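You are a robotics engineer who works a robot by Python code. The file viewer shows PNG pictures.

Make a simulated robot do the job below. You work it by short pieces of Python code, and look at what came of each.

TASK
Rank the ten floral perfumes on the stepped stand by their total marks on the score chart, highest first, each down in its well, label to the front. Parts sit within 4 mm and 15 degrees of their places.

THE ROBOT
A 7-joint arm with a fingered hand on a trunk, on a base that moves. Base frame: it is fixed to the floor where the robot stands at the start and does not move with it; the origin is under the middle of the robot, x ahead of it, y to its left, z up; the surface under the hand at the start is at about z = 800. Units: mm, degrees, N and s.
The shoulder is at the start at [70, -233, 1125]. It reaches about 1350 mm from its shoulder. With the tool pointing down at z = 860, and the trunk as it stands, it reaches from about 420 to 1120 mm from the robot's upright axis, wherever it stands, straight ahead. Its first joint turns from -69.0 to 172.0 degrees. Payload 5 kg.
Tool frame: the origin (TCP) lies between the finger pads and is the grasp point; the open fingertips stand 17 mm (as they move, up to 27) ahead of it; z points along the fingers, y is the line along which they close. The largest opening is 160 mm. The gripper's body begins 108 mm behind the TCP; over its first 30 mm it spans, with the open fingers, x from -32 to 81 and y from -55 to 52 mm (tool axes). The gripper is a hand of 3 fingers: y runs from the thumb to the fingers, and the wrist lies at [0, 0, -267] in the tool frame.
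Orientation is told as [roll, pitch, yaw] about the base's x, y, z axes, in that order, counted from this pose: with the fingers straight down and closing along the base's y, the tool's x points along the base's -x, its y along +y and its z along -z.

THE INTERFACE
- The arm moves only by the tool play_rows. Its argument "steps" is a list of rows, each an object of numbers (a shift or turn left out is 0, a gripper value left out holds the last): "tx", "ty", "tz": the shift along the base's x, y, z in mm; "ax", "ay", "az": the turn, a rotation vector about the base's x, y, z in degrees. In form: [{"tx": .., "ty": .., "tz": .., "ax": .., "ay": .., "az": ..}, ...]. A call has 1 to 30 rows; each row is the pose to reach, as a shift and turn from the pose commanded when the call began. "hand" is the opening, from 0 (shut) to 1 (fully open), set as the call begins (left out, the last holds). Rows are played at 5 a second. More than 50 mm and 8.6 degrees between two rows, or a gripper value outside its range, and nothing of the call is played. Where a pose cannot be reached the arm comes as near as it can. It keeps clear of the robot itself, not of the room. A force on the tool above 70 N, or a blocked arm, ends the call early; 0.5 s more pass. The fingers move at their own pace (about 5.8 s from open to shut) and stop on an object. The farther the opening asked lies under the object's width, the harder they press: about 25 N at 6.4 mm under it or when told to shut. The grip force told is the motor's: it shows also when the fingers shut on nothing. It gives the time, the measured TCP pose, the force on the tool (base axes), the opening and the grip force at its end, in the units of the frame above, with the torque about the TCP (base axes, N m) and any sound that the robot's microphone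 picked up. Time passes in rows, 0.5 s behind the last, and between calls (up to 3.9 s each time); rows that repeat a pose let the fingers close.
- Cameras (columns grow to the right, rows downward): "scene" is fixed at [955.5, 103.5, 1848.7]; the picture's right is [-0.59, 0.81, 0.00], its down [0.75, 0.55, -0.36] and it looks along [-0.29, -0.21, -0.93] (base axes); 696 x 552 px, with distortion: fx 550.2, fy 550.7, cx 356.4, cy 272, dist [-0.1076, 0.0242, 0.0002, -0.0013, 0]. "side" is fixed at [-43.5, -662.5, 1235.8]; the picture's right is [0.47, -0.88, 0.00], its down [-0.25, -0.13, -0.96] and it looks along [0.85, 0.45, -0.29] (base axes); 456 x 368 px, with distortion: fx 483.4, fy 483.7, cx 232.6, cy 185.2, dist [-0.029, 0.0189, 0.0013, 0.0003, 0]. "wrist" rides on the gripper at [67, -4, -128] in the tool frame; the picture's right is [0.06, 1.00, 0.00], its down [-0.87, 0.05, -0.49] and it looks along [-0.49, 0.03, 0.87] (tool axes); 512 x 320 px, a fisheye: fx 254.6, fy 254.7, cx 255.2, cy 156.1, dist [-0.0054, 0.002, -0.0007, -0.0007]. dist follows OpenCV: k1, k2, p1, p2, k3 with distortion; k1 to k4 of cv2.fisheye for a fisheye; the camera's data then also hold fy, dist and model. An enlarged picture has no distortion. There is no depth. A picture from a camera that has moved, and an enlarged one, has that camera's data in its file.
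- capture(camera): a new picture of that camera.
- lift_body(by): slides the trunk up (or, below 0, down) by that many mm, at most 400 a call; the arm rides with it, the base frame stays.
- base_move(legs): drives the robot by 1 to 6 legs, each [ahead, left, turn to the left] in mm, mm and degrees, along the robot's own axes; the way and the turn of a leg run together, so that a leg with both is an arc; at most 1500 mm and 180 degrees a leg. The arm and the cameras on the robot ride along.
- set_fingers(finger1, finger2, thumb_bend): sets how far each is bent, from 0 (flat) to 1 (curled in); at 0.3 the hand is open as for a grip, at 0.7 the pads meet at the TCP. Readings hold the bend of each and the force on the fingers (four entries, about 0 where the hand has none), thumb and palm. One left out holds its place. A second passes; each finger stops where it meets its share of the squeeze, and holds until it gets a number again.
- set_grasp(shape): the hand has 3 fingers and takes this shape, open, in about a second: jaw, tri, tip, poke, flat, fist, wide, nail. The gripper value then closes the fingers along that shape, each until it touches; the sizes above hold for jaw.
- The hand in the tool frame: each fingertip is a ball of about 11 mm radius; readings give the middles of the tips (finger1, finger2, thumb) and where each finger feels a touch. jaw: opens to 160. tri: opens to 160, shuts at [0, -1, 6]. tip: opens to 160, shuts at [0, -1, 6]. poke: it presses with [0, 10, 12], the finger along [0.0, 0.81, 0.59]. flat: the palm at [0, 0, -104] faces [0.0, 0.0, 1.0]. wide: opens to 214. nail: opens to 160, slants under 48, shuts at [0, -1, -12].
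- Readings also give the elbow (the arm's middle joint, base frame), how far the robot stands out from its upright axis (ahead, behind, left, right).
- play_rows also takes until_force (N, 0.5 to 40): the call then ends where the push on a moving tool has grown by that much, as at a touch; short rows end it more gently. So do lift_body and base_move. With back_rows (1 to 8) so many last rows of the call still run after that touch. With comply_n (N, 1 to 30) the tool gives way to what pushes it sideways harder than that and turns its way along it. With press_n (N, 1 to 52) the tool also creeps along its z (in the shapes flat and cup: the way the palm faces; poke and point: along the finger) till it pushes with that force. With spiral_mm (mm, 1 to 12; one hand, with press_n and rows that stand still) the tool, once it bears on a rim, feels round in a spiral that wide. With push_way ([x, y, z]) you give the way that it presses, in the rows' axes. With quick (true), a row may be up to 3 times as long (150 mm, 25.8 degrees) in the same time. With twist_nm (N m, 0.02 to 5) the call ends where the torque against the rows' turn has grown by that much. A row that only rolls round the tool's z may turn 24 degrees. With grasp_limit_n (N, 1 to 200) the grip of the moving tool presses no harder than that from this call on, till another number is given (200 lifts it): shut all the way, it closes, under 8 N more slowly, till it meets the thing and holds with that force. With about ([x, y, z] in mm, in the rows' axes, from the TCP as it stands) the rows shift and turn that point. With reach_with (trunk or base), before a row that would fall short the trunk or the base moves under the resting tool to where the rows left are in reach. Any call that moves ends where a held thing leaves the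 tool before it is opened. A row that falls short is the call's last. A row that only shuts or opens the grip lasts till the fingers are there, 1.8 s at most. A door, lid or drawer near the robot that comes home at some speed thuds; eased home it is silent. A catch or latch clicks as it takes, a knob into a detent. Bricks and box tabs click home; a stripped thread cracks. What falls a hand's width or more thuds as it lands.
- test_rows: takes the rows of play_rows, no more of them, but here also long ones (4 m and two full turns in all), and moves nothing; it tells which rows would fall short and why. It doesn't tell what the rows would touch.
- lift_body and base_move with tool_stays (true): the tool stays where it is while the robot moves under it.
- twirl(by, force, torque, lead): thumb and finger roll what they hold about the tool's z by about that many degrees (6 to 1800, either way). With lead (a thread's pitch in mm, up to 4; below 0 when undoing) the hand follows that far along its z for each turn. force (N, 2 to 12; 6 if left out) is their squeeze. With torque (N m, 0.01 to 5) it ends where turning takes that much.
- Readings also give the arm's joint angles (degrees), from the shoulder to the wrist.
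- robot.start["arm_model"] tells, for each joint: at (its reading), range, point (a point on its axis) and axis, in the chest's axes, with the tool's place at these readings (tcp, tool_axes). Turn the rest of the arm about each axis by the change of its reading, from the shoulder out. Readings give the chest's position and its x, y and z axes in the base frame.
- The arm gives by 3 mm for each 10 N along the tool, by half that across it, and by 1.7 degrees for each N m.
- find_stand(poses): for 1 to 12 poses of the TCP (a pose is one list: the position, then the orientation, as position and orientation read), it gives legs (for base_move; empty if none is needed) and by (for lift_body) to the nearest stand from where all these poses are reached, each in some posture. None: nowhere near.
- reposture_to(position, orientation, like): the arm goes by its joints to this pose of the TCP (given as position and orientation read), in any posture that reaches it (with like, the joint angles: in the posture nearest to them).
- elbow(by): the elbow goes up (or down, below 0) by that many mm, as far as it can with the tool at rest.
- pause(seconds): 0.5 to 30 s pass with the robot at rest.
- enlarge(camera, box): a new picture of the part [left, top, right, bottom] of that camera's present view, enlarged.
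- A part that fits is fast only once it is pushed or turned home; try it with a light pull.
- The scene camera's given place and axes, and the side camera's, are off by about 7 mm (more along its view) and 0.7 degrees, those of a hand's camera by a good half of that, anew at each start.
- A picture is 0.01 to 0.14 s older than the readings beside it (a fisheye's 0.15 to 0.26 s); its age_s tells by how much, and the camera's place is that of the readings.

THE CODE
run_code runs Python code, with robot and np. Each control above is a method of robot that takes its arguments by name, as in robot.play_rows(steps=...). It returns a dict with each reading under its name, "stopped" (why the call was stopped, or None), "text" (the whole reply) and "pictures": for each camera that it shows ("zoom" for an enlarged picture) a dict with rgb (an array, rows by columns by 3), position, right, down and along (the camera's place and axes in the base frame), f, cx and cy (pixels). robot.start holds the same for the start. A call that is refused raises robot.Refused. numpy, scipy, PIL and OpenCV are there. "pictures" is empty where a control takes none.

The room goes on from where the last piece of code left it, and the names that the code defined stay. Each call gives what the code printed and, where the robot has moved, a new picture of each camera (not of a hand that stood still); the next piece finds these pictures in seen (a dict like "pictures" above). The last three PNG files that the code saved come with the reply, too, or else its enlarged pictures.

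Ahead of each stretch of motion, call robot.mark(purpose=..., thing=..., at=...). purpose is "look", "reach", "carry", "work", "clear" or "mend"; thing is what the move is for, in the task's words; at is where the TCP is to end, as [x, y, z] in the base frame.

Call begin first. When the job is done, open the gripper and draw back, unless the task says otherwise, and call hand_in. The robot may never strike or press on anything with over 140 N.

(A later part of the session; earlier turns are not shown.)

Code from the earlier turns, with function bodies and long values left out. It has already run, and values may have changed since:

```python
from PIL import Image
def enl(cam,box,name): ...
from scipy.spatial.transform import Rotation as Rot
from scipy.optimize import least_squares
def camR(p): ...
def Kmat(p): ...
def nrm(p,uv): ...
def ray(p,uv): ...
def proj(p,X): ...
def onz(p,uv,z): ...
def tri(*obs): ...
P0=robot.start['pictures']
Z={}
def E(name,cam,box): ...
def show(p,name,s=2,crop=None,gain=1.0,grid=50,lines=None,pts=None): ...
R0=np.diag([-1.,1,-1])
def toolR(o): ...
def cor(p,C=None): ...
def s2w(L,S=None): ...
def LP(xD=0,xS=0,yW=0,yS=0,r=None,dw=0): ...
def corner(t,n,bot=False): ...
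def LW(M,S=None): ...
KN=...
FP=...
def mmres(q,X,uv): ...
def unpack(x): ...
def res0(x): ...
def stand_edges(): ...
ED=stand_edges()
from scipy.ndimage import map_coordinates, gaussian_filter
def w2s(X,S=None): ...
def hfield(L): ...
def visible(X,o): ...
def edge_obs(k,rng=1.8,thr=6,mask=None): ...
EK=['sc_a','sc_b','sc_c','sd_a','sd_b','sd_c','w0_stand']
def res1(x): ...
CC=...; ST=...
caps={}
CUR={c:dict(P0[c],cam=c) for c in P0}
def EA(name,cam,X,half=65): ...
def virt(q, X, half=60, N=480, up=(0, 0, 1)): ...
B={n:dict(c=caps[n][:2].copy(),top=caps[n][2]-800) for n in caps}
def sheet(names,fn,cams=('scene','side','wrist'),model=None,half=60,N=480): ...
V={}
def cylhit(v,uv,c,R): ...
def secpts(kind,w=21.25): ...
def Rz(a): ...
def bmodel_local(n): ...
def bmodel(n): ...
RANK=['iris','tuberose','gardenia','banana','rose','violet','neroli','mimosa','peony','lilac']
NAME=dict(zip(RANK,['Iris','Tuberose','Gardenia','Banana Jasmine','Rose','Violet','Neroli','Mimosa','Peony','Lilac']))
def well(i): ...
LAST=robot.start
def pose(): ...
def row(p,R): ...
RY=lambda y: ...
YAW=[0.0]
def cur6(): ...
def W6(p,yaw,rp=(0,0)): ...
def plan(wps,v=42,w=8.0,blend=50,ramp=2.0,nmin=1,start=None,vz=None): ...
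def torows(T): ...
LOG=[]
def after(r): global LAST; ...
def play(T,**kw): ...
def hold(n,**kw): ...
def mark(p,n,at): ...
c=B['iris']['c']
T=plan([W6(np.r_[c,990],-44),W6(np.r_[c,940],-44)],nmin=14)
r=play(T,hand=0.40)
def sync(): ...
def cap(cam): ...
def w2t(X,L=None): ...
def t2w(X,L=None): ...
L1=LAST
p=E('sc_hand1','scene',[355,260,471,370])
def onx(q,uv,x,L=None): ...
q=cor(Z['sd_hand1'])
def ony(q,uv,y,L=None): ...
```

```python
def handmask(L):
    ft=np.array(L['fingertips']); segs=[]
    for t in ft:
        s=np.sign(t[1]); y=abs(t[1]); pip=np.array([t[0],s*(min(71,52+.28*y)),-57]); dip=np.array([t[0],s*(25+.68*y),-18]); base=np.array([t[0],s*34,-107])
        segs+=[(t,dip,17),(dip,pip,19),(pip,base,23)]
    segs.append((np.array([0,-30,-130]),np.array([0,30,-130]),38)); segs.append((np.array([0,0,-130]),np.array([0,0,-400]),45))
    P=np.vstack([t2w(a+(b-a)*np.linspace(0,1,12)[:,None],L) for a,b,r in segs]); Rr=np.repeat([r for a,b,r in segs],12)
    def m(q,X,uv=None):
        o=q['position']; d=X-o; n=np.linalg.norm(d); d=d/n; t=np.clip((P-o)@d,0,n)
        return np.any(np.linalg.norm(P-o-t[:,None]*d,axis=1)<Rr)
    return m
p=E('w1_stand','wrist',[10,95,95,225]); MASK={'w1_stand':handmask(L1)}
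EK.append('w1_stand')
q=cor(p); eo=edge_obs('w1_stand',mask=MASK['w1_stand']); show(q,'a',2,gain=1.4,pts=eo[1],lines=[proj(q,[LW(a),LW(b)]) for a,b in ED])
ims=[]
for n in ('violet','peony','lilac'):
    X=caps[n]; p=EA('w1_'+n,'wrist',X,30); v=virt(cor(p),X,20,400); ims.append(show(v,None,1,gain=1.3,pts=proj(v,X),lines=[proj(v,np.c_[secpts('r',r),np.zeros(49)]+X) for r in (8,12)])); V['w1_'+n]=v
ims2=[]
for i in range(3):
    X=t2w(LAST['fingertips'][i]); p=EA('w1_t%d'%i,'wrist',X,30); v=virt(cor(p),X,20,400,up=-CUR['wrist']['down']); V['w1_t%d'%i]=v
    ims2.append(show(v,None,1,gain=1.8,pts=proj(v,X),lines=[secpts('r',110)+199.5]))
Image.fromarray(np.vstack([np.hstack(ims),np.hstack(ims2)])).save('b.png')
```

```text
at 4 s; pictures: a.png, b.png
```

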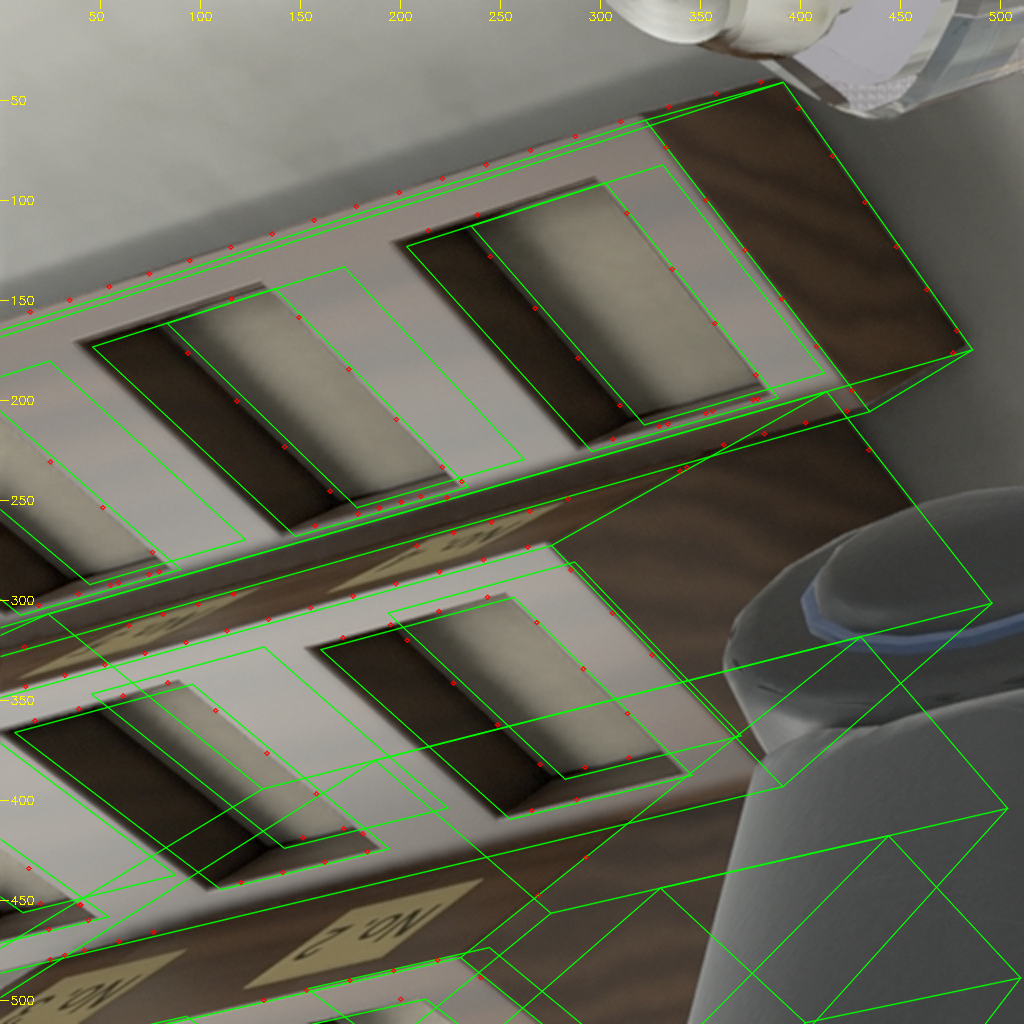

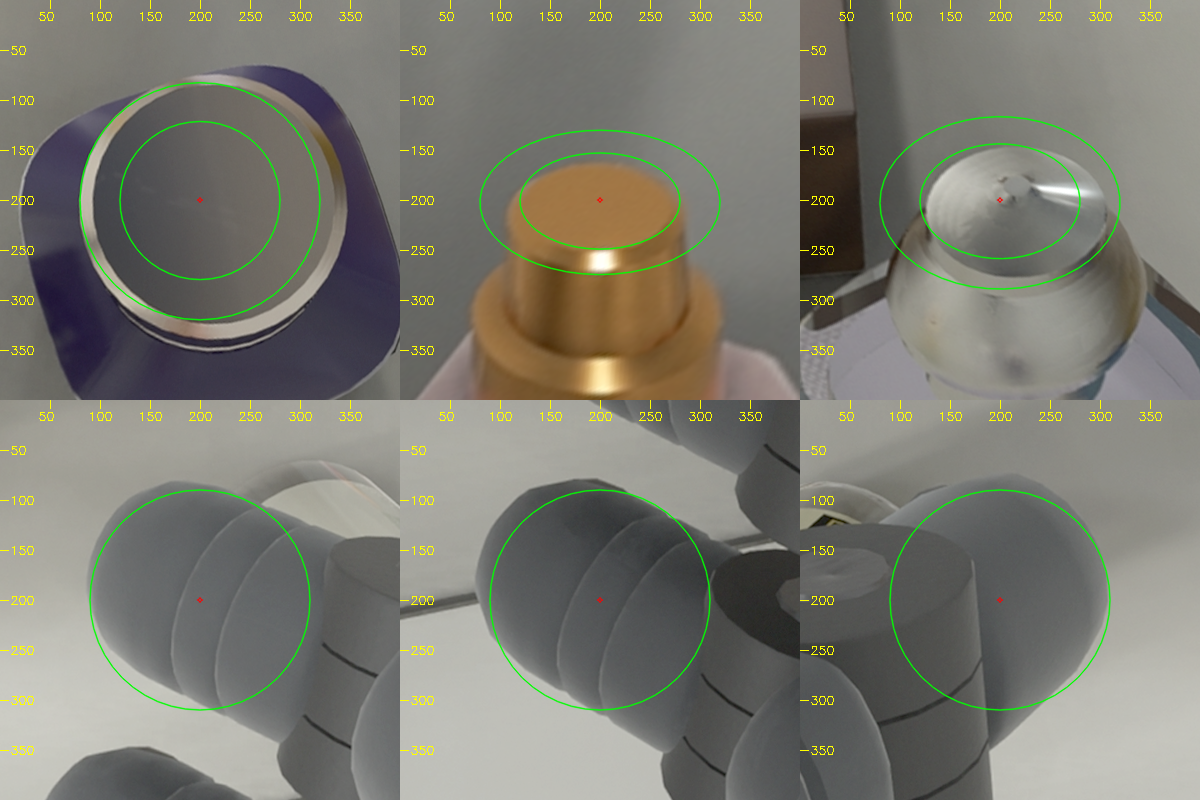

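```python
def v2z(k,uv,v=None):
    v=v or V[k]; o,d=ray(v,uv); return proj(cor(Z[k]),o+200*d)[0]
for i,uv in enumerate([(194,187),(183,186),(195,190)]):
    KN.append(('w1_t%d'%i,t2w(LAST['fingertips'][i]),v2z('w1_t%d'%i,uv),0.6))
KN.append(('sd_hand1',t2w(LAST['fingertips'][0]),np.array([522,738])/2.5-.3,0.7)); KN.append(('sd_hand1',t2w(LAST['fingertips'][2]),np.array([592,803])/2.5-.3,0.7))
FP[1].append(('w1_violet',v2z('w1_violet',(214,203)))); FP[2].append(('w1_peony',v2z('w1_peony',(197,206))))
FP.append([('s1',(368,68)),('z1',(257,208)),('w1',(108,45)),('w1_lilac',v2z('w1_lilac',(216,187)))])
def station(k): return tuple(np.round(Z[k]['position'],1)) if Z[k]['cam']=='wrist' else None
def bundle(noise=None,it=2,ew=1.2):
    global CC,ST,SN
    ks=set(EK)|{k[0] for k in KN}|{k for f in FP for k,_ in f}
    sts=sorted({station(k) for k in ks}-{None}) if noise else []
    def res(x):
        C,S=unpack(x); r=[]; Q={}
        for k in ks:
            C2=C
            if noise and station(k): i=sts.index(station(k)); C2=dict(C,wrist=C['wrist']+x[28+6*i:34+6*i])
            Q[k]=cor(Z[k],C2)
        for k in EK:
            M,uv,nn,sc=EO[k]; e=((proj(Q[k],s2w(M@S[4:],S))-uv)*nn).sum(1)/sc
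            r.append(np.sign(e)*np.sqrt(np.log1p((e/.4)**2))*.4/ew)
        for k,X,uv,s in KN: r.append(mmres(Q[k],X,uv)/s)
        for f in FP:
            X,_=tri(*[(Q[k],uv) for k,uv in f])
            for k,uv in f: r.append(mmres(Q[k],X,np.array(uv))/0.4)
        r+= [C['scene']/[5,5,8,.5,.5,.5],C['side']/[5,5,8,.5,.5,.5],C['wrist']/[3,3,4,.3,.3,.3],[(S[3]-800)/3]]
        if noise: r.append(x[28:]/np.tile([noise[0]]*3+[noise[1]]*3,len(sts)))
        return np.concatenate(r)
    for _ in range(it):
        EO={k:edge_obs(k,mask=MASK.get(k)) for k in EK}
        sol=least_squares(res,np.r_[CC['scene'],CC['side'],CC['wrist'],ST,np.zeros(6*len(sts))],max_nfev=25); CC,ST=unpack(sol.x)
    print(CC,ST,sol.cost); print(sol.x[28:].reshape(-1,6)); return sol
sol=bundle(None,3); print(sol.fun[-70:])
sol=bundle((.3,.08)); print(sol.fun[-82:])
```

```text
{'scene': array([ 5.45,  0.88,  6.37, -0.09,  0.11, -0.57]), 'side': array([-2.12,  0.3 , -5.59,  0.14, -0.42,  0.29]), 'wrist': array([-2.46,  1.07,  2.2 , -0.46,  0.  , -0.16])} [ 465.86 -318.72  -25.09  799.23   32.09   35.14   78.69   62.08   46.76   12.38] 94.88823746391202
[]
[ 0.01 -0.32  0.8   0.09  0.56  0.45 -0.56 -0.08  0.33  1.88  0.79 -0.64  0.05  1.41 -0.16  0.49  0.73  0.78  0.55  0.26 -0.06 -1.   -0.36 -0.98
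 -0.16 -2.67  0.15 -0.28  1.04 -0.21  0.62 -0.35  0.45  0.38 -0.8  -0.3  -0.19  0.15 -1.35  0.77  0.06  0.7  -0.42  1.14 -0.77 -0.85  0.19 -1.23
  0.53  1.57  0.7   1.09  0.18  0.8  -0.18  0.22 -1.14 -0.42  0.06 -0.7   0.27 -0.83  0.58 -0.82  0.36  0.55 -1.52  0.   -0.55 -0.26]
{'scene': array([ 5.99, -0.65,  6.58,  0.03,  0.17, -0.54]), 'side': array([-0.92,  2.2 , -5.11,  0.02, -0.36,  0.33]), 'wrist': array([-2.85,  0.57,  2.33, -0.24, -0.1 , -0.16])} [ 466.89 -318.92  -25.08  798.76   31.78   35.26   78.72   62.05   46.76   12.36] 88.97435294018304
[[-0.11 -0.03 -0.07 -0.02  0.07  0.01]
 [ 0.08  0.04  0.09  0.   -0.08 -0.02]]
[-0.06 -0.43  0.79 -0.18  0.43  0.77 -0.72 -0.24  0.11  1.61  0.52 -1.08 -0.15  1.01 -0.07 -0.05  0.65  0.74  0.36  0.42 -0.16 -0.66 -0.37 -0.96
 -0.27 -2.45  0.12  0.1   0.85 -0.26  0.87 -0.32  0.43  0.72 -0.86  0.24 -0.75  0.   -0.82  0.7   0.03  0.63 -0.39  1.2  -0.66 -0.74  0.27 -0.87
  0.58  1.12  0.86  1.2  -0.13  0.82  0.06  0.33 -1.07 -0.18  0.44 -0.64  0.04 -0.73  0.66 -0.95  0.19  0.58 -0.8  -0.35 -0.55 -0.41 -0.37 -0.11
 -0.25 -0.27  0.87  0.1   0.27  0.13  0.29  0.06 -0.96 -0.25]
at 4 s; pictures: none, as the robot has not moved
```

```python
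OC={'scene':np.array([11.42,0.28,9.94,-0.06,0.46,-0.54]),'side':np.array([1.58,4.04,-2.32,-0.07,-0.19,0.29]),'wrist':np.array([-3.23,-0.59,1.73,-0.17,-0.02,-0.12])}
for n in B:
    X=np.r_[B[n]['c'],845]; B[n]['obs']={c:proj(cor(dict(P0[c],cam=c),OC),X)[0] for c in OC}
def updB(names):
    for n in names:
        X,e=tri(*[(cor(dict(P0[c],cam=c)),uv) for c,uv in B[n]['obs'].items()]); print(n,X,X[:2]-B[n]['c'],e); B[n]['c']=X[:2]; B[n]['z']=ST[3]
updB(RANK)
CAPOFF=np.array([0,2.0,6.0])  # cap grip point in the tool frame
def tcp_for(base,n,yaw,dh=13):
    return np.array(base)+[0,0,B[n]['top']-dh]-toolR([0,0,yaw])@CAPOFF
n='iris'; g=tcp_for(np.r_[B[n]['c'],B[n]['z']],n,-44); print(g)
mark('reach',n,g)
play(plan([W6(g,-44)],v=20),hand=0.25)
```

```text
iris [699.77  -0.09 844.46] [0.88 0.73] [0.2, 0.2, 0.2]
tuberose [ 787.95 -346.85  844.18] [ 1.05 -0.05] [0.4, 0.6, 0.7]
gardenia [794.34  61.03 844.22] [1.25 0.75] [0.1, 0.3, 0.3]
banana [ 788.   -468.36  844.04] [ 1.03 -0.33] [0.5, 0.9, 0.8]
rose [ 723.49 -556.78  843.98] [ 0.87 -0.43] [0.7, 1.1, 0.8]
violet [632.21  20.06 844.56] [0.68 0.85] [0.3, 0.1, 0.2]
neroli [717.73 105.09 844.34] [1.02 0.96] [0.2, 0.3, 0.1]
mimosa [ 665.54 -125.79  844.53] [0.74 0.57] [0.3, 0.1, 0.3]
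peony [784.58 226.85 844.03] [1.46 1.36] [0.3, 0.5, 0.2]
lilac [ 553.91 -103.65  844.68] [0.45 0.76] [0.3, 0.1, 0.4]
[698.38  -1.53 883.76]
{'t': 5.4, 'stopped': None, 'position': [698.4, -2.6, 884.2], 'orientation': [-0.1, 0.1, -44.1], 'force': [1.1, -1.4, 0.4], 'wrist_torque': [-0.01, -0.01, 0.01], 'grip_width': 39.9, 'grip_force': 0.0, 'finger forces': [0.0, 0.0, 0.1, 0.0, 0.0, 0.0], 'fingertips': [[14.4, 30.3, 6.1], [-14.5, 29.1, 6.4], [0.0, -31.4, 4.8]], 'joint angles': [119.8, 19.0, -114.9, 108.7, -67.6, 21.8, 131.9]}
{"joints allow a turn about the tool's z of": [40.0, -310.0]}
at 5 s; pictures: scene, wrist, side
```

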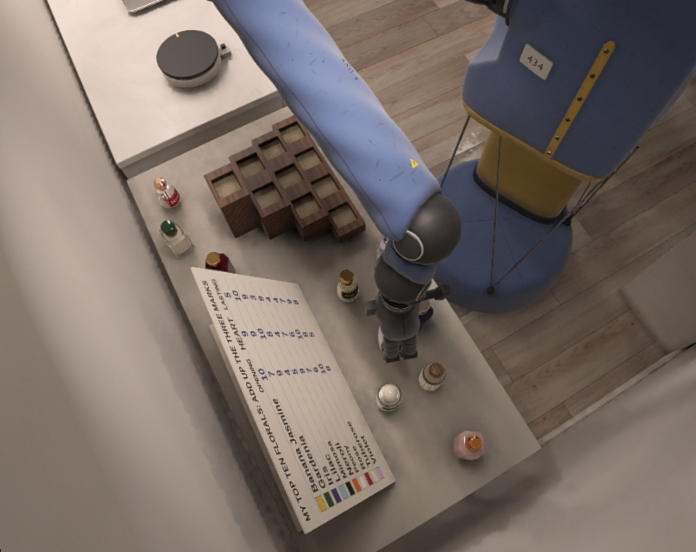

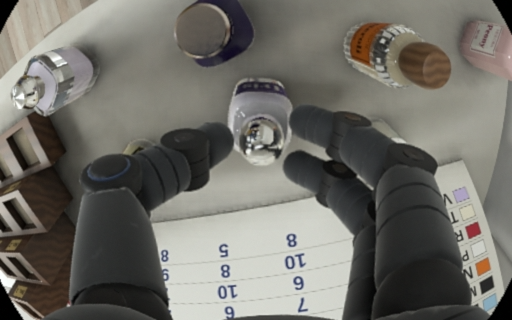

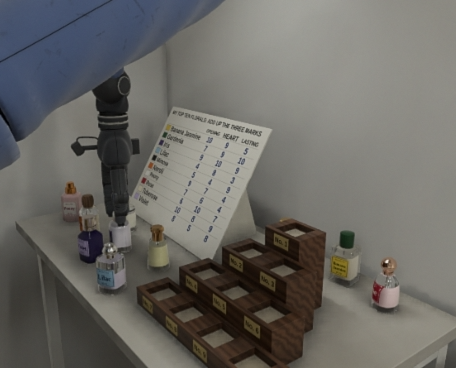

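```python
MNT=[]
def addmount(p,L): MNT.append((w2t(p['position'],L),camR(p)@toolR(L['orientation'])))
addmount(P0['wrist'],robot.start); addmount(Z['w1_all'],L1)
def campose(p=None):
    p=p or CUR['wrist']; t=np.mean([m[0] for m in MNT],0); Rm=Rot.from_matrix([m[1] for m in MNT]).mean().as_matrix()
    Rt=Rot.from_matrix(camR(p).T@Rm).as_matrix()
    return dict(position=np.array(p['position'])-Rt@t,orientation=Rot.from_matrix(Rt@R0).as_euler('xyz',degrees=True),fingertips=LAST['fingertips'])
def look():
    cap('wrist'); addmount(CUR['wrist'],LAST); cp=campose(); print('tcp by camera',cp['position'],cp['orientation'],'read',LAST['position'],LAST['orientation']); return cp
def blines(n,pos,R): return [l@R.T+pos for l in bmodel_local(n)]
def bpose(n): return np.r_[B[n]['c'],B[n]['z']],Rz(B[n]['lab'])
cnt=[0]
def views(n,pos,R,fn,extra=(),half=55,N=600,hc=42,cams=('wrist','side','scene')):
    ims=[];raw=[];X=pos+R@[0,0,hc]; cnt[0]+=1
    for cam in cams:
        k=f'v{cnt[0]}_{cam}'; p=EA(k,cam,X,half*1.1)
        if p is None: continue
        v=virt(cor(p),X,half,N); V[cam]=v; V[k]=v; v['key']=k
        ims.append(show(v,None,1,gain=1.5,lines=[proj(v,l) for l in blines(n,pos,R)+list(extra)])); raw.append(show(v,None,1,gain=1.5))
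    Image.fromarray(np.vstack([np.hstack(ims),np.hstack(raw)])).save(fn+'.png')
cp=look(); views('iris',*bpose('iris'),'a'); print(w2t(np.r_[B['iris']['c'],B['iris']['z']+79],cp))
```

```text
tcp by camera [698.51  -2.41 883.9 ] [ -0.17   0.07 -44.15] read [698.4, -2.6, 884.2] [-0.1, 0.1, -44.1]
[0.71 2.55 6.13]
at 5 s; pictures: a.png
```

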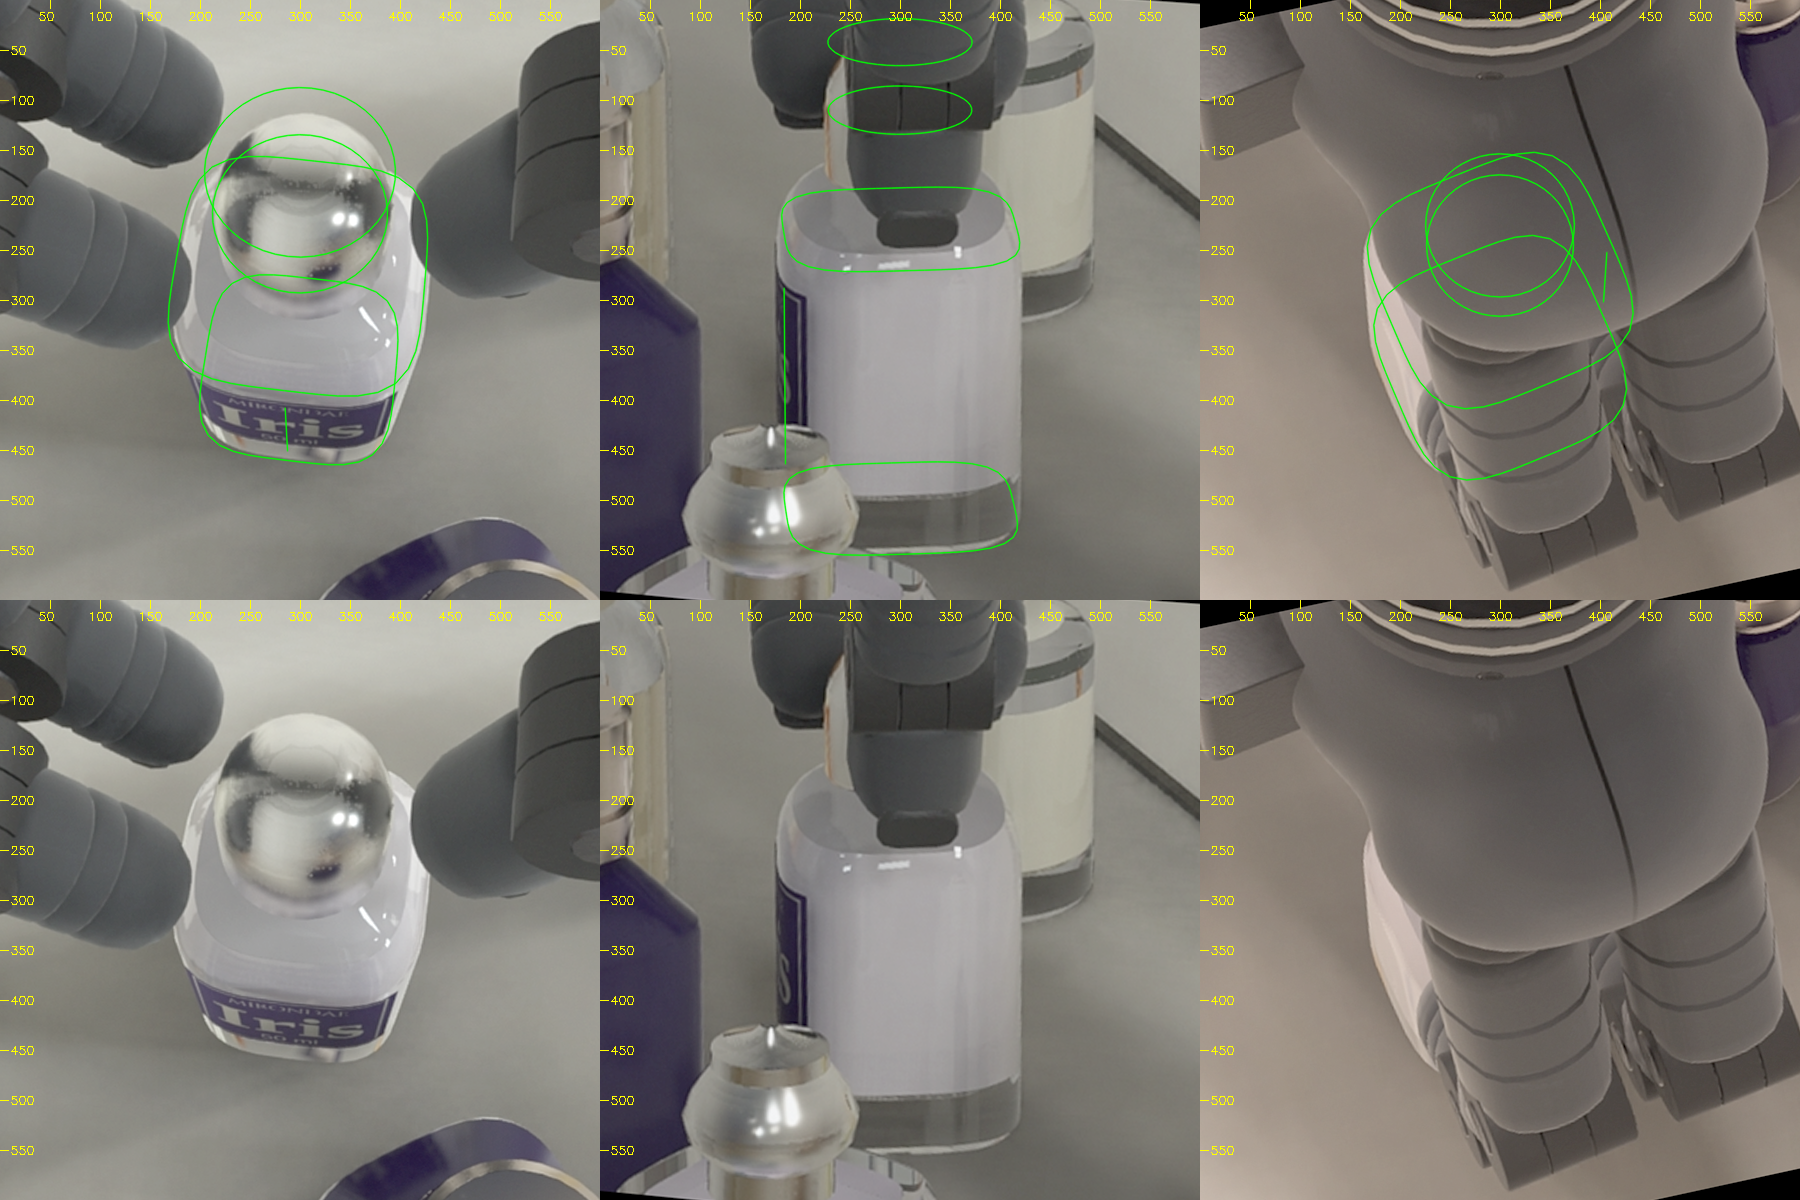

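```python
r=hold(4,hand=0.0,grasp_limit_n=15)
cp=look(); views('iris',*bpose('iris'),'a'); print(w2t(np.r_[B['iris']['c'],B['iris']['z']+79],cp))
```

```text
{'t': 8.0, 'stopped': None, 'position': [698.2, -2.2, 884.3], 'orientation': [-0.1, 0.1, -44.1], 'force': [-0.4, -0.7, 0.6], 'wrist_torque': [-0.01, -0.02, -0.02], 'grip_width': 13.7, 'grip_force': 10.8, 'finger forces': [3.9, 4.4, 0.0, 0.0, 8.8, 0.0], 'fingertips': [[14.8, 15.8, 5.8], [-15.3, 15.2, 6.4], [-0.2, -19.3, 4.2]], 'joint angles': [119.7, 19.0, -114.9, 108.7, -67.6, 21.8, 132.0]}
{'mean force': [-0.09, -0.25, 0.34], 'touch': [[9.8, 9.6, 6.9], [-8.8, 9.4, 7.2], [0.8, -9.9, 5.9]], "joints allow a turn about the tool's z of": [40.0, -310.0]}
tcp by camera [698.28  -2.06 884.1 ] [ -0.13   0.05 -44.14] read [698.2, -2.2, 884.3] [-0.1, 0.1, -44.1]
[0.29 2.46 6.34]
at 8 s; pictures: scene, wrist, side, a.png
```

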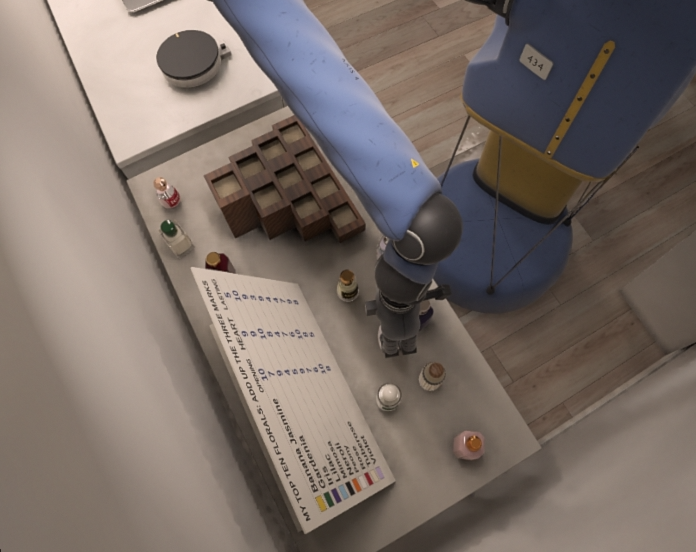

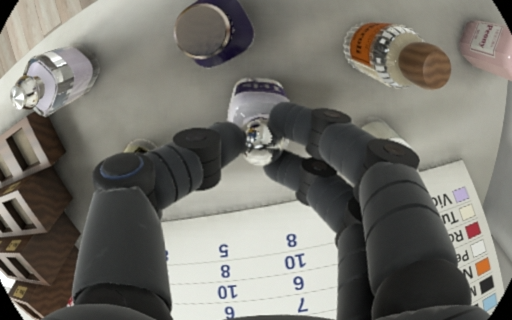

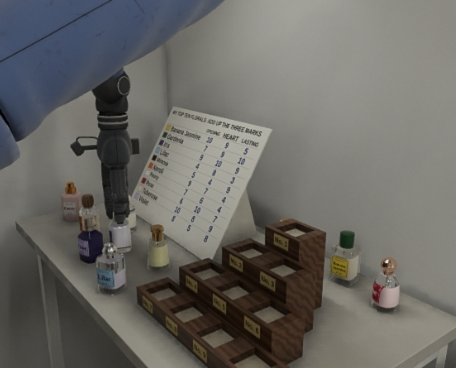

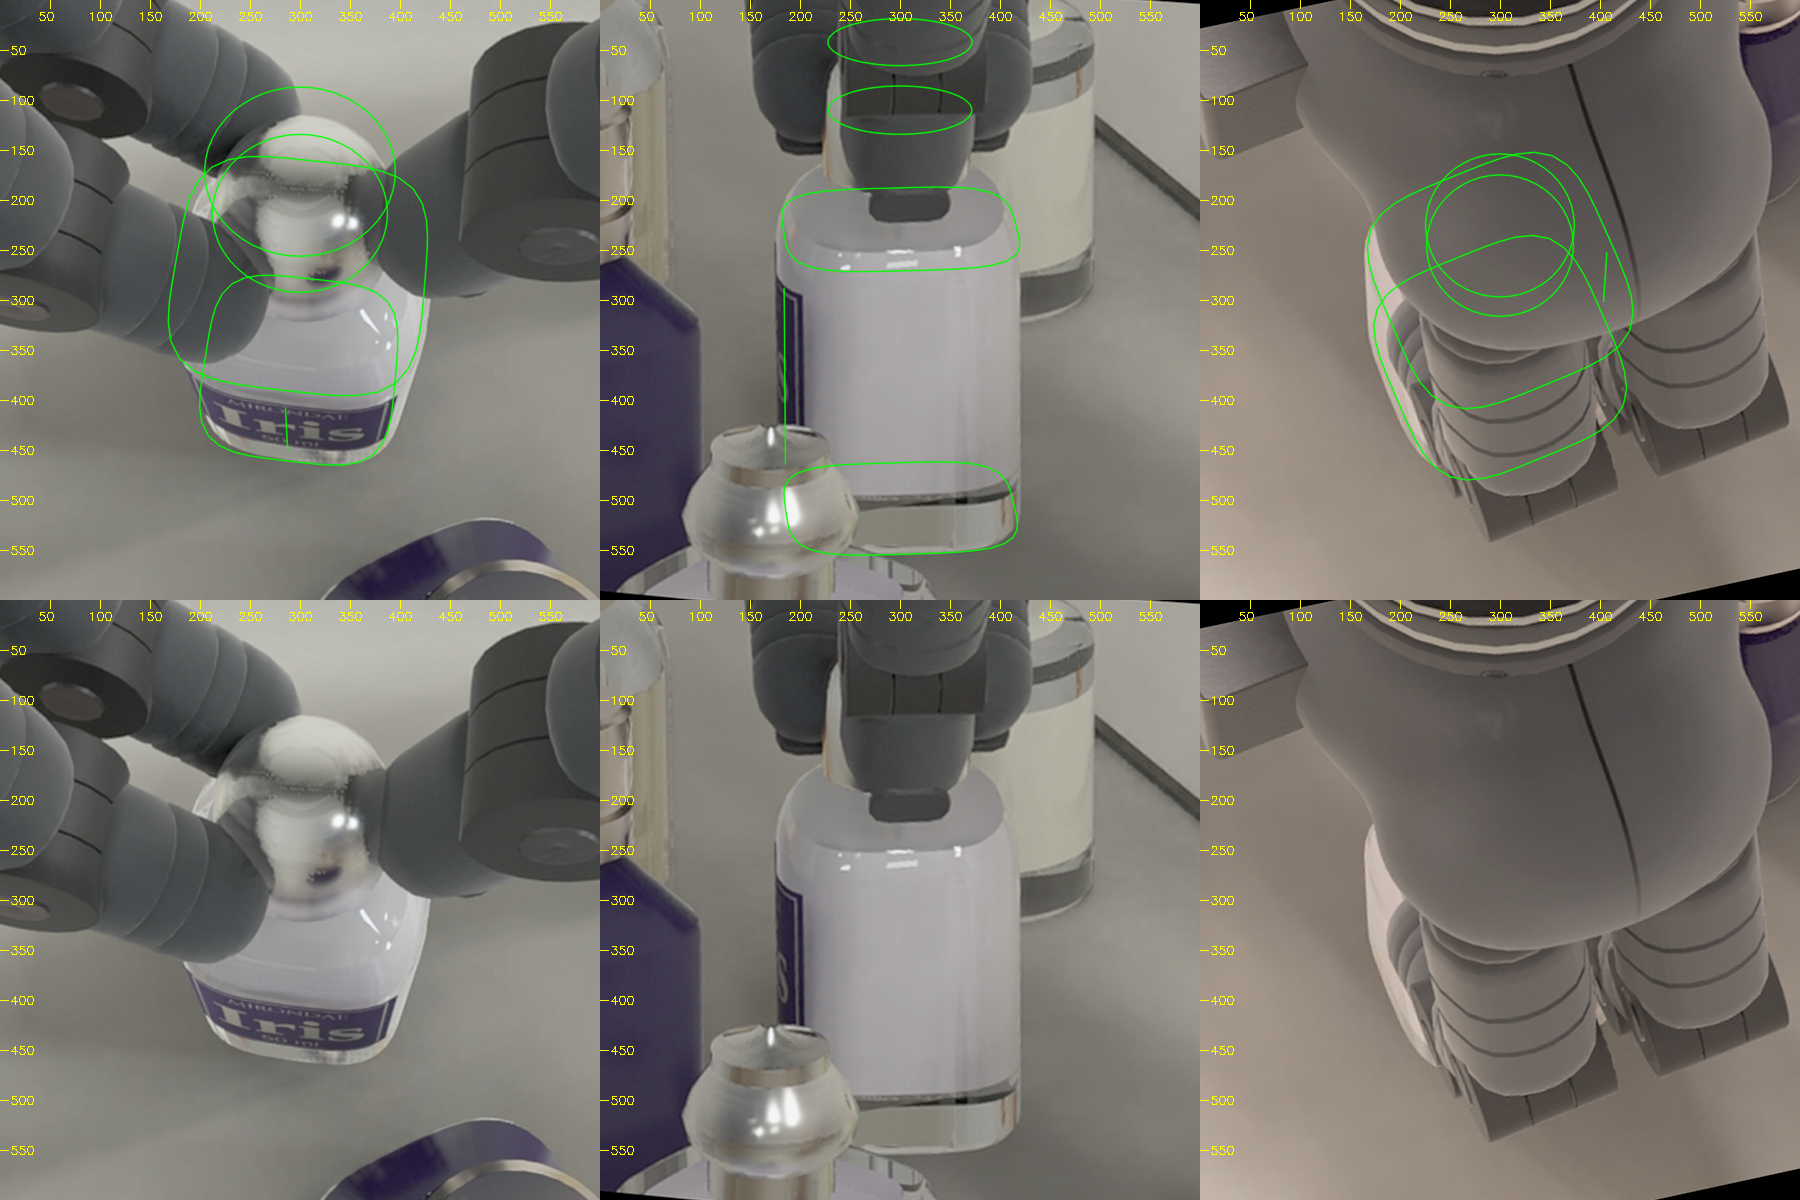

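```python
H={}
def sethold(n,pos,R,cp):
    H.update(n=n,p=w2t(pos,cp),R=toolR(cp['orientation']).T@R); print('in hand',H['p'],'label',np.degrees(np.arctan2(H['R'][1,0],H['R'][0,0])),'axis',H['R'][:,2].round(3).tolist())
def held(cp): return t2w(H['p'],cp),toolR(cp['orientation'])@H['R']
def place_pose(i,h,yaw_near,tilt=False):
    lab=ST[2]+180
    if tilt:
        Rt=Rz(lab)@H['R'].T; o=Rot.from_matrix(Rt@R0).as_euler('xyz',degrees=True)
    else:
        l=R0@H['R'][:,0]; o=np.array([0,0,lab-np.degrees(np.arctan2(l[1],l[0]))])
    o[2]+=360*np.round((yaw_near-o[2])/360)
    return np.r_[well(i)+[0,0,h]-toolR(o)@H['p'],o]
def welllines(i):
    w=well(i); sq=np.array([(-1,1,0),(-1,-1,0),(1,-1,0),(1,1,0),(-1,1,0)])*ST[8]/2
    return [sq@Rz(ST[2]).T+w+[0,0,ST[9]]]
def report(i,pos,R):
    print('bottom vs well (back,left,up)',w2s(pos)-w2s(well(i)),'yaw err',(np.degrees(np.arctan2(R[1,0],R[0,0]))-ST[2])%360-180,'tilt',np.degrees(Rz(-ST[2])@R[:,2])[:2])
sethold('iris',*bpose('iris'),cp)
tg=place_pose(1,22,-25); c0=cur6(); print(tg)
mark('carry','iris',place_pose(1,0,-25))
T=plan([W6(np.r_[c0[:2],1045],c0[5]),W6(np.r_[tg[:2],1065],tg[5]),tg],blend=[70,50],ramp=3); print(len(T))
play(T)
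cp=look(); views('iris',*held(cp),'a',extra=welllines(1),hc=25,half=60); report(1,*held(cp))
```

```text
in hand [ 0.22  2.64 85.33] label -0.14177054214937757 axis [0.001, -0.002, -1.0]
[ 662.67 -413.45 1031.3     0.      0.    -25.22]
17
{'t': 11.9, 'stopped': None, 'position': [663.8, -415.7, 1030.1], 'orientation': [0.1, -0.4, -25.4], 'force': [-0.1, -0.5, -1.4], 'wrist_torque': [0.03, -0.02, 0.02], 'grip_width': 13.6, 'grip_force': 14.8, 'finger forces': [6.3, 5.7, 0.0, 0.0, 11.5, 0.0], 'fingertips': [[15.0, 14.9, 5.6], [-14.8, 14.3, 6.4], [-0.2, -19.3, 4.2]], 'joint angles': [146.8, 50.9, -135.7, 111.9, -80.5, 30.2, 75.0]}
{'touch': [[10.2, 8.7, 7.0], [-9.2, 8.5, 7.3], [1.7, -9.8, 5.7]], "joints allow a turn about the tool's z of": [90.0, -240.0]}
tcp by camera [ 662.18 -415.84 1030.05] [  0.16  -0.25 -25.29] read [663.8, -415.7, 1030.1] [0.1, -0.4, -25.4]
bottom vs well (back,left,up) [ 0.95 -2.14 20.75] yaw err -0.07526906714758752 tilt [-0.31 -0.28]
at 12 s; pictures: scene, wrist, side, a.png
```

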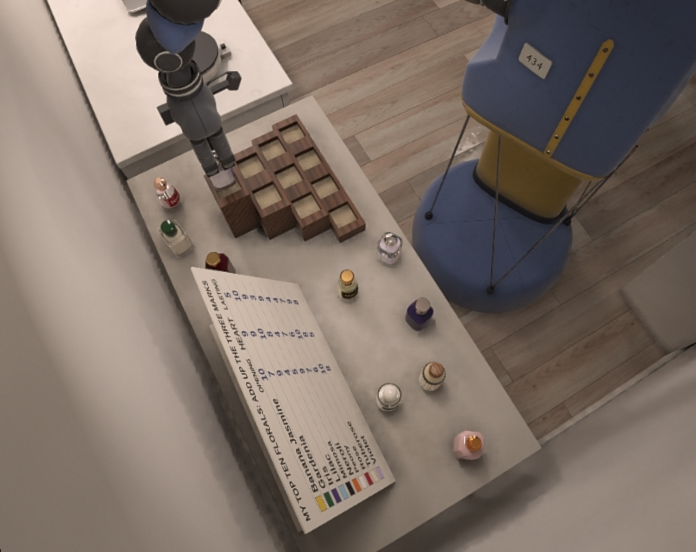

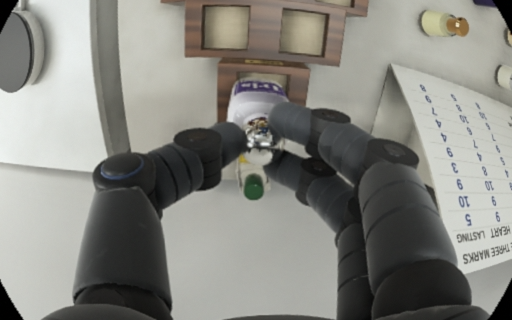

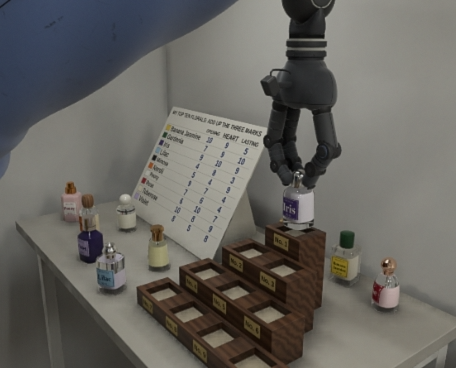

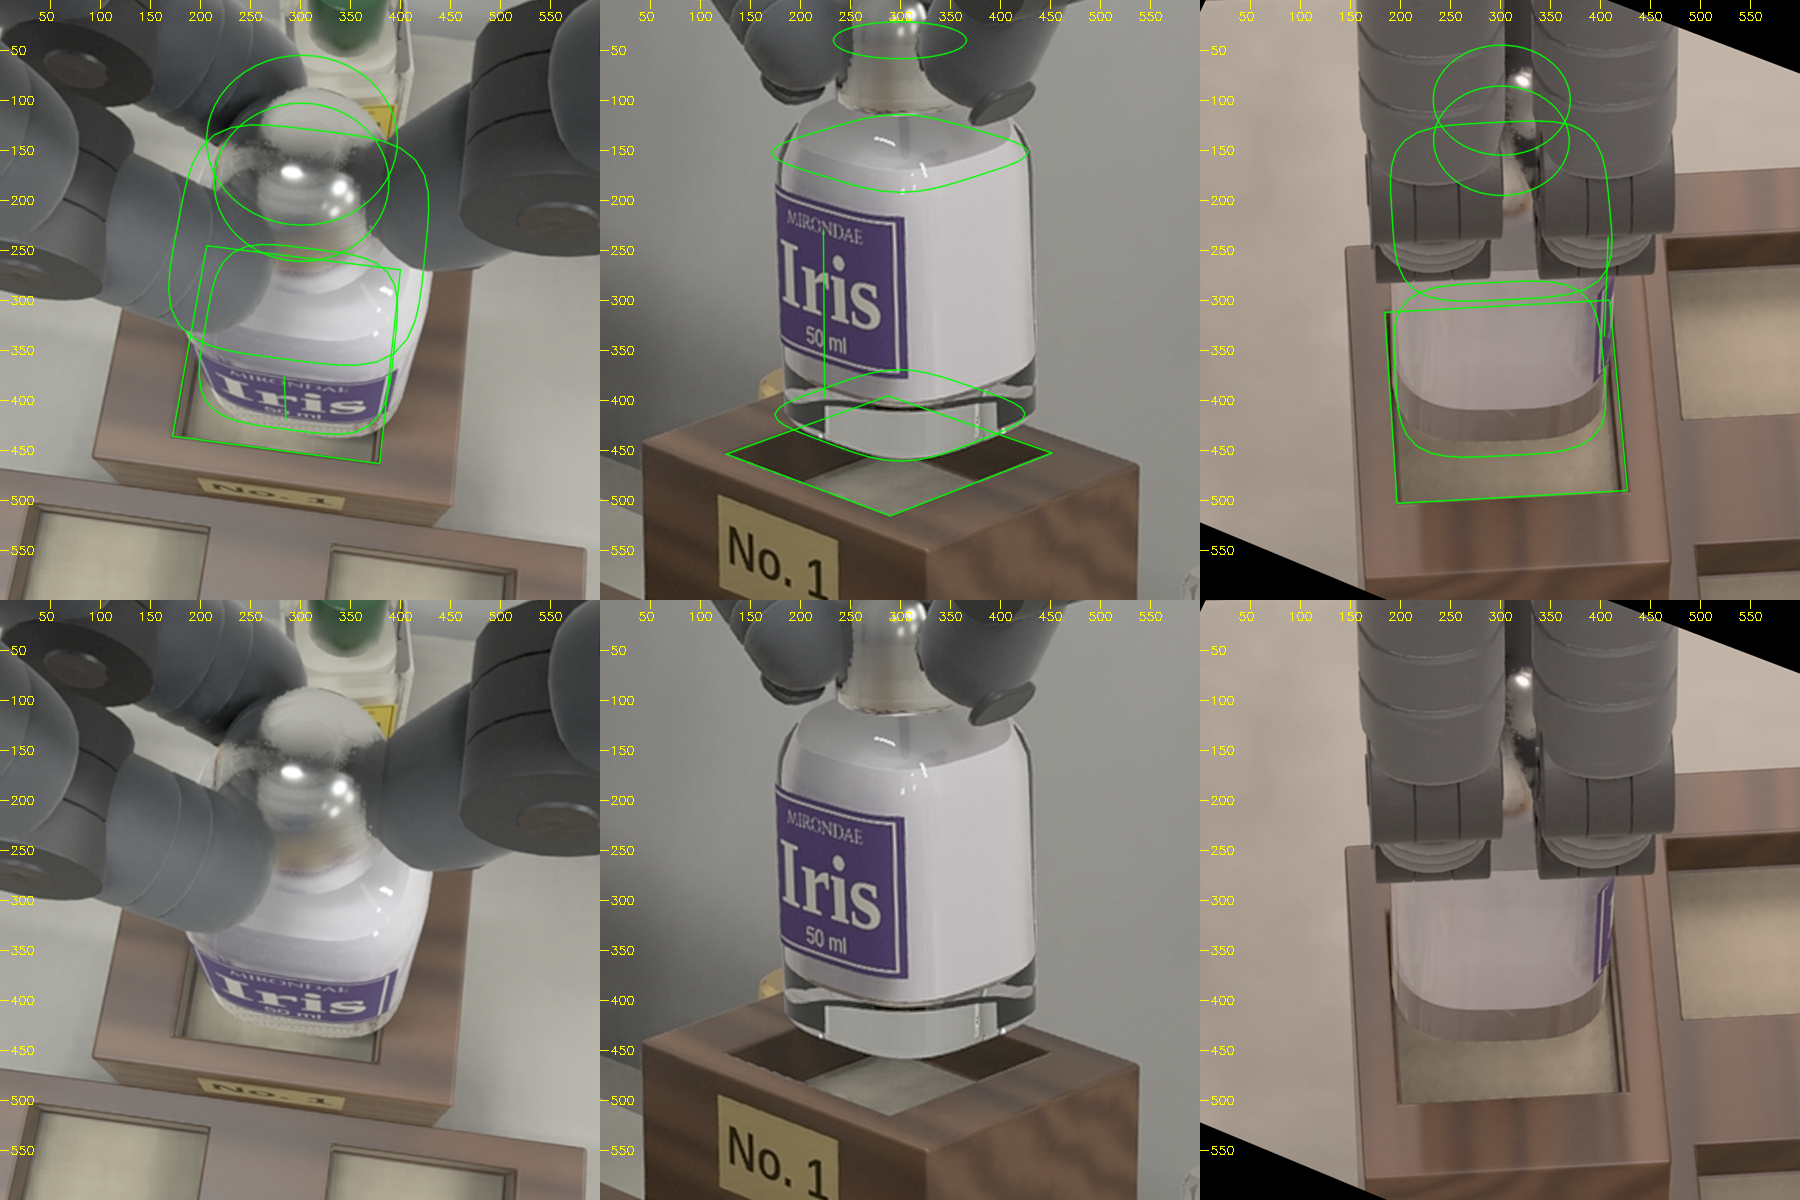

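```python
from scipy.spatial import ConvexHull
from scipy.optimize import minimize
def bverts(n):
    b=B[n]; P=secpts(b['kind'],21.4)[:-1]; ts=0.76 if n=='mimosa' else 1
    return np.vstack([np.c_[P*s,np.full(len(P),z)] for s,z in ((.93,0),(1,2),(ts,b['sh']-3))])
def silh(v,Xl,pos,R):
    uv=proj(v,Xl@R.T+pos); h=ConvexHull(uv).vertices; out=[]; zt=Xl[:,2].max()
    a=h; b=np.roll(h,-1); L=np.linalg.norm(uv[b]-uv[a],axis=1); s=np.r_[0,np.cumsum(L)]
    t=np.arange(0,s[-1],5.); i=np.clip(np.searchsorted(s,t,'right')-1,0,len(a)-1); f=((t-s[i])/L[i])[:,None]
    P=Xl[a[i]]*(1-f)+Xl[b[i]]*f; T=(uv[b]-uv[a])[i]/L[i][:,None]; k=P[:,2]<zt-1
    return P[k],np.c_[T[:,1],-T[:,0]][k]
def occ_other(n,o,X):
    for m,b in B.items():
        if m==n: continue
        d=o-X; t=np.linspace(0,1,200)[:,None]*min(1,400/np.linalg.norm(d)); P=X+t*d; r=np.linalg.norm(P[:,:2]-b['c'],axis=1); z=P[:,2]-b['z']
        if np.any((z>0)&(((r<26)&(z<b['top']-27))|((r<15)&(z<b['top']+1)))): return True
    return False
def fitb(n,pos,R,cp,cams=('wrist','side','scene'),sig=(.8,.8,.8,2,2,3),piv=None,ntry=14):
    Xl=bverts(n); pv=np.array([0,0,B[n]['top']-13. if piv is None else piv]); hm=handmask(cp); sig=np.array(sig)
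    def ap(x):
        R2=Rot.from_rotvec(np.radians(x[3:])).as_matrix()@R; return pos+R@pv+x[:3]-R2@pv,R2
    def prep(x,sg):
        p,R2=ap(x); Dd=[]
        for c in cams:
            v=V[c]; P,N=silh(v,Xl,p,R2); W=P@R2.T+p
            k=np.array([not hm(v,w) and visible(w,v['position']) and not occ_other(n,v['position'],w) for w in W])
            im=255*(v['rgb']/255.)**.7
            gx=gaussian_filter(im,(1.2,1.2,0),order=(0,1,0));gy=gaussian_filter(im,(1.2,1.2,0),order=(1,0,0))
            J=[(gx*gx).mean(2),(gx*gy).mean(2),(gy*gy).mean(2)]; m=J[0]+J[2]+1e-6; s=np.sqrt(m)/(np.sqrt(m)+2.5)/m
            if k.sum()>3: Dd.append((v,P[k],N[k],[gaussian_filter(j*s,sg) for j in J]))
        return Dd
    def cost(y,Dd):
        p,R2=ap(y*sig); t=0
        for v,P,N,J in Dd:
            uv=proj(v,P@R2.T+p); j=[map_coordinates(a,[uv[:,1],uv[:,0]],order=1) for a in J]
            t+=(j[0]*N[:,0]**2+2*j[1]*N[:,0]*N[:,1]+j[2]*N[:,1]**2).sum()
        return -t+.8*y@y
    Dd=prep(np.zeros(6),2.0); rg=np.random.default_rng(0); Y=rg.normal(size=(1500,6))*.9; cs=[cost(y,Dd) for y in Y]
    best=min((minimize(cost,y,args=(Dd,),method='BFGS',options=dict(eps=2e-2,maxiter=25)) for y in Y[np.argsort(cs)[:ntry]]),key=lambda r:r.fun)
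    Dd=prep(best.x*sig,0.8); r=minimize(cost,best.x,args=(Dd,),method='Nelder-Mead',options=dict(maxfev=600,initial_simplex=best.x+np.r_[np.zeros((1,6)),np.eye(6)*.15]))
    print('fit change',r.x*sig,'score',round(-r.fun/sum(len(d[1]) for d in Dd),2),[len(d[1]) for d in Dd]); return ap(r.x*sig)
def redraw(n,pos,R,fn,extra=(),cams=('wrist','side','scene')):
    ims=[];raw=[]
    for c in cams:
        v=V[c]; uv=proj(v,bverts(n)@R.T+pos); h=ConvexHull(uv).vertices
        ims.append(show(v,None,1,gain=1.5,lines=[uv[np.r_[h,h[0]]]]+[proj(v,l) for l in blines(n,pos,R)[3:]+list(extra)])); raw.append(show(v,None,1,gain=1.5))
    Image.fromarray(np.vstack([np.hstack(ims),np.hstack(raw)])).save(fn+'.png')
def hovercheck(n,i):
    global cp
    cp=look(); views(n,*held(cp),'a',hc=30,half=55,N=500); p,R=fitb(n,*held(cp),cp); redraw(n,p,R,'a',welllines(i)); sethold(n,p,R,cp); report(i,p,R)
hovercheck('iris',1)
```

```text
tcp by camera [ 662.45 -415.81 1030.06] [  0.15  -0.28 -25.31] read [663.8, -415.7, 1030.1] [0.1, -0.4, -25.4]
fit change [-0.55 -0.24  0.44 -1.73  0.92 -0.61] score 0.68 [56, 138, 80]
in hand [ 0.75 -0.51 84.85] label 0.4610129160317875 axis [-0.001, 0.032, -0.999]
bottom vs well (back,left,up) [ 0.68 -5.17 21.23] yaw err -0.6956471271226974 tilt [-0.23  1.69]
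at 12 s; pictures: a.png
```

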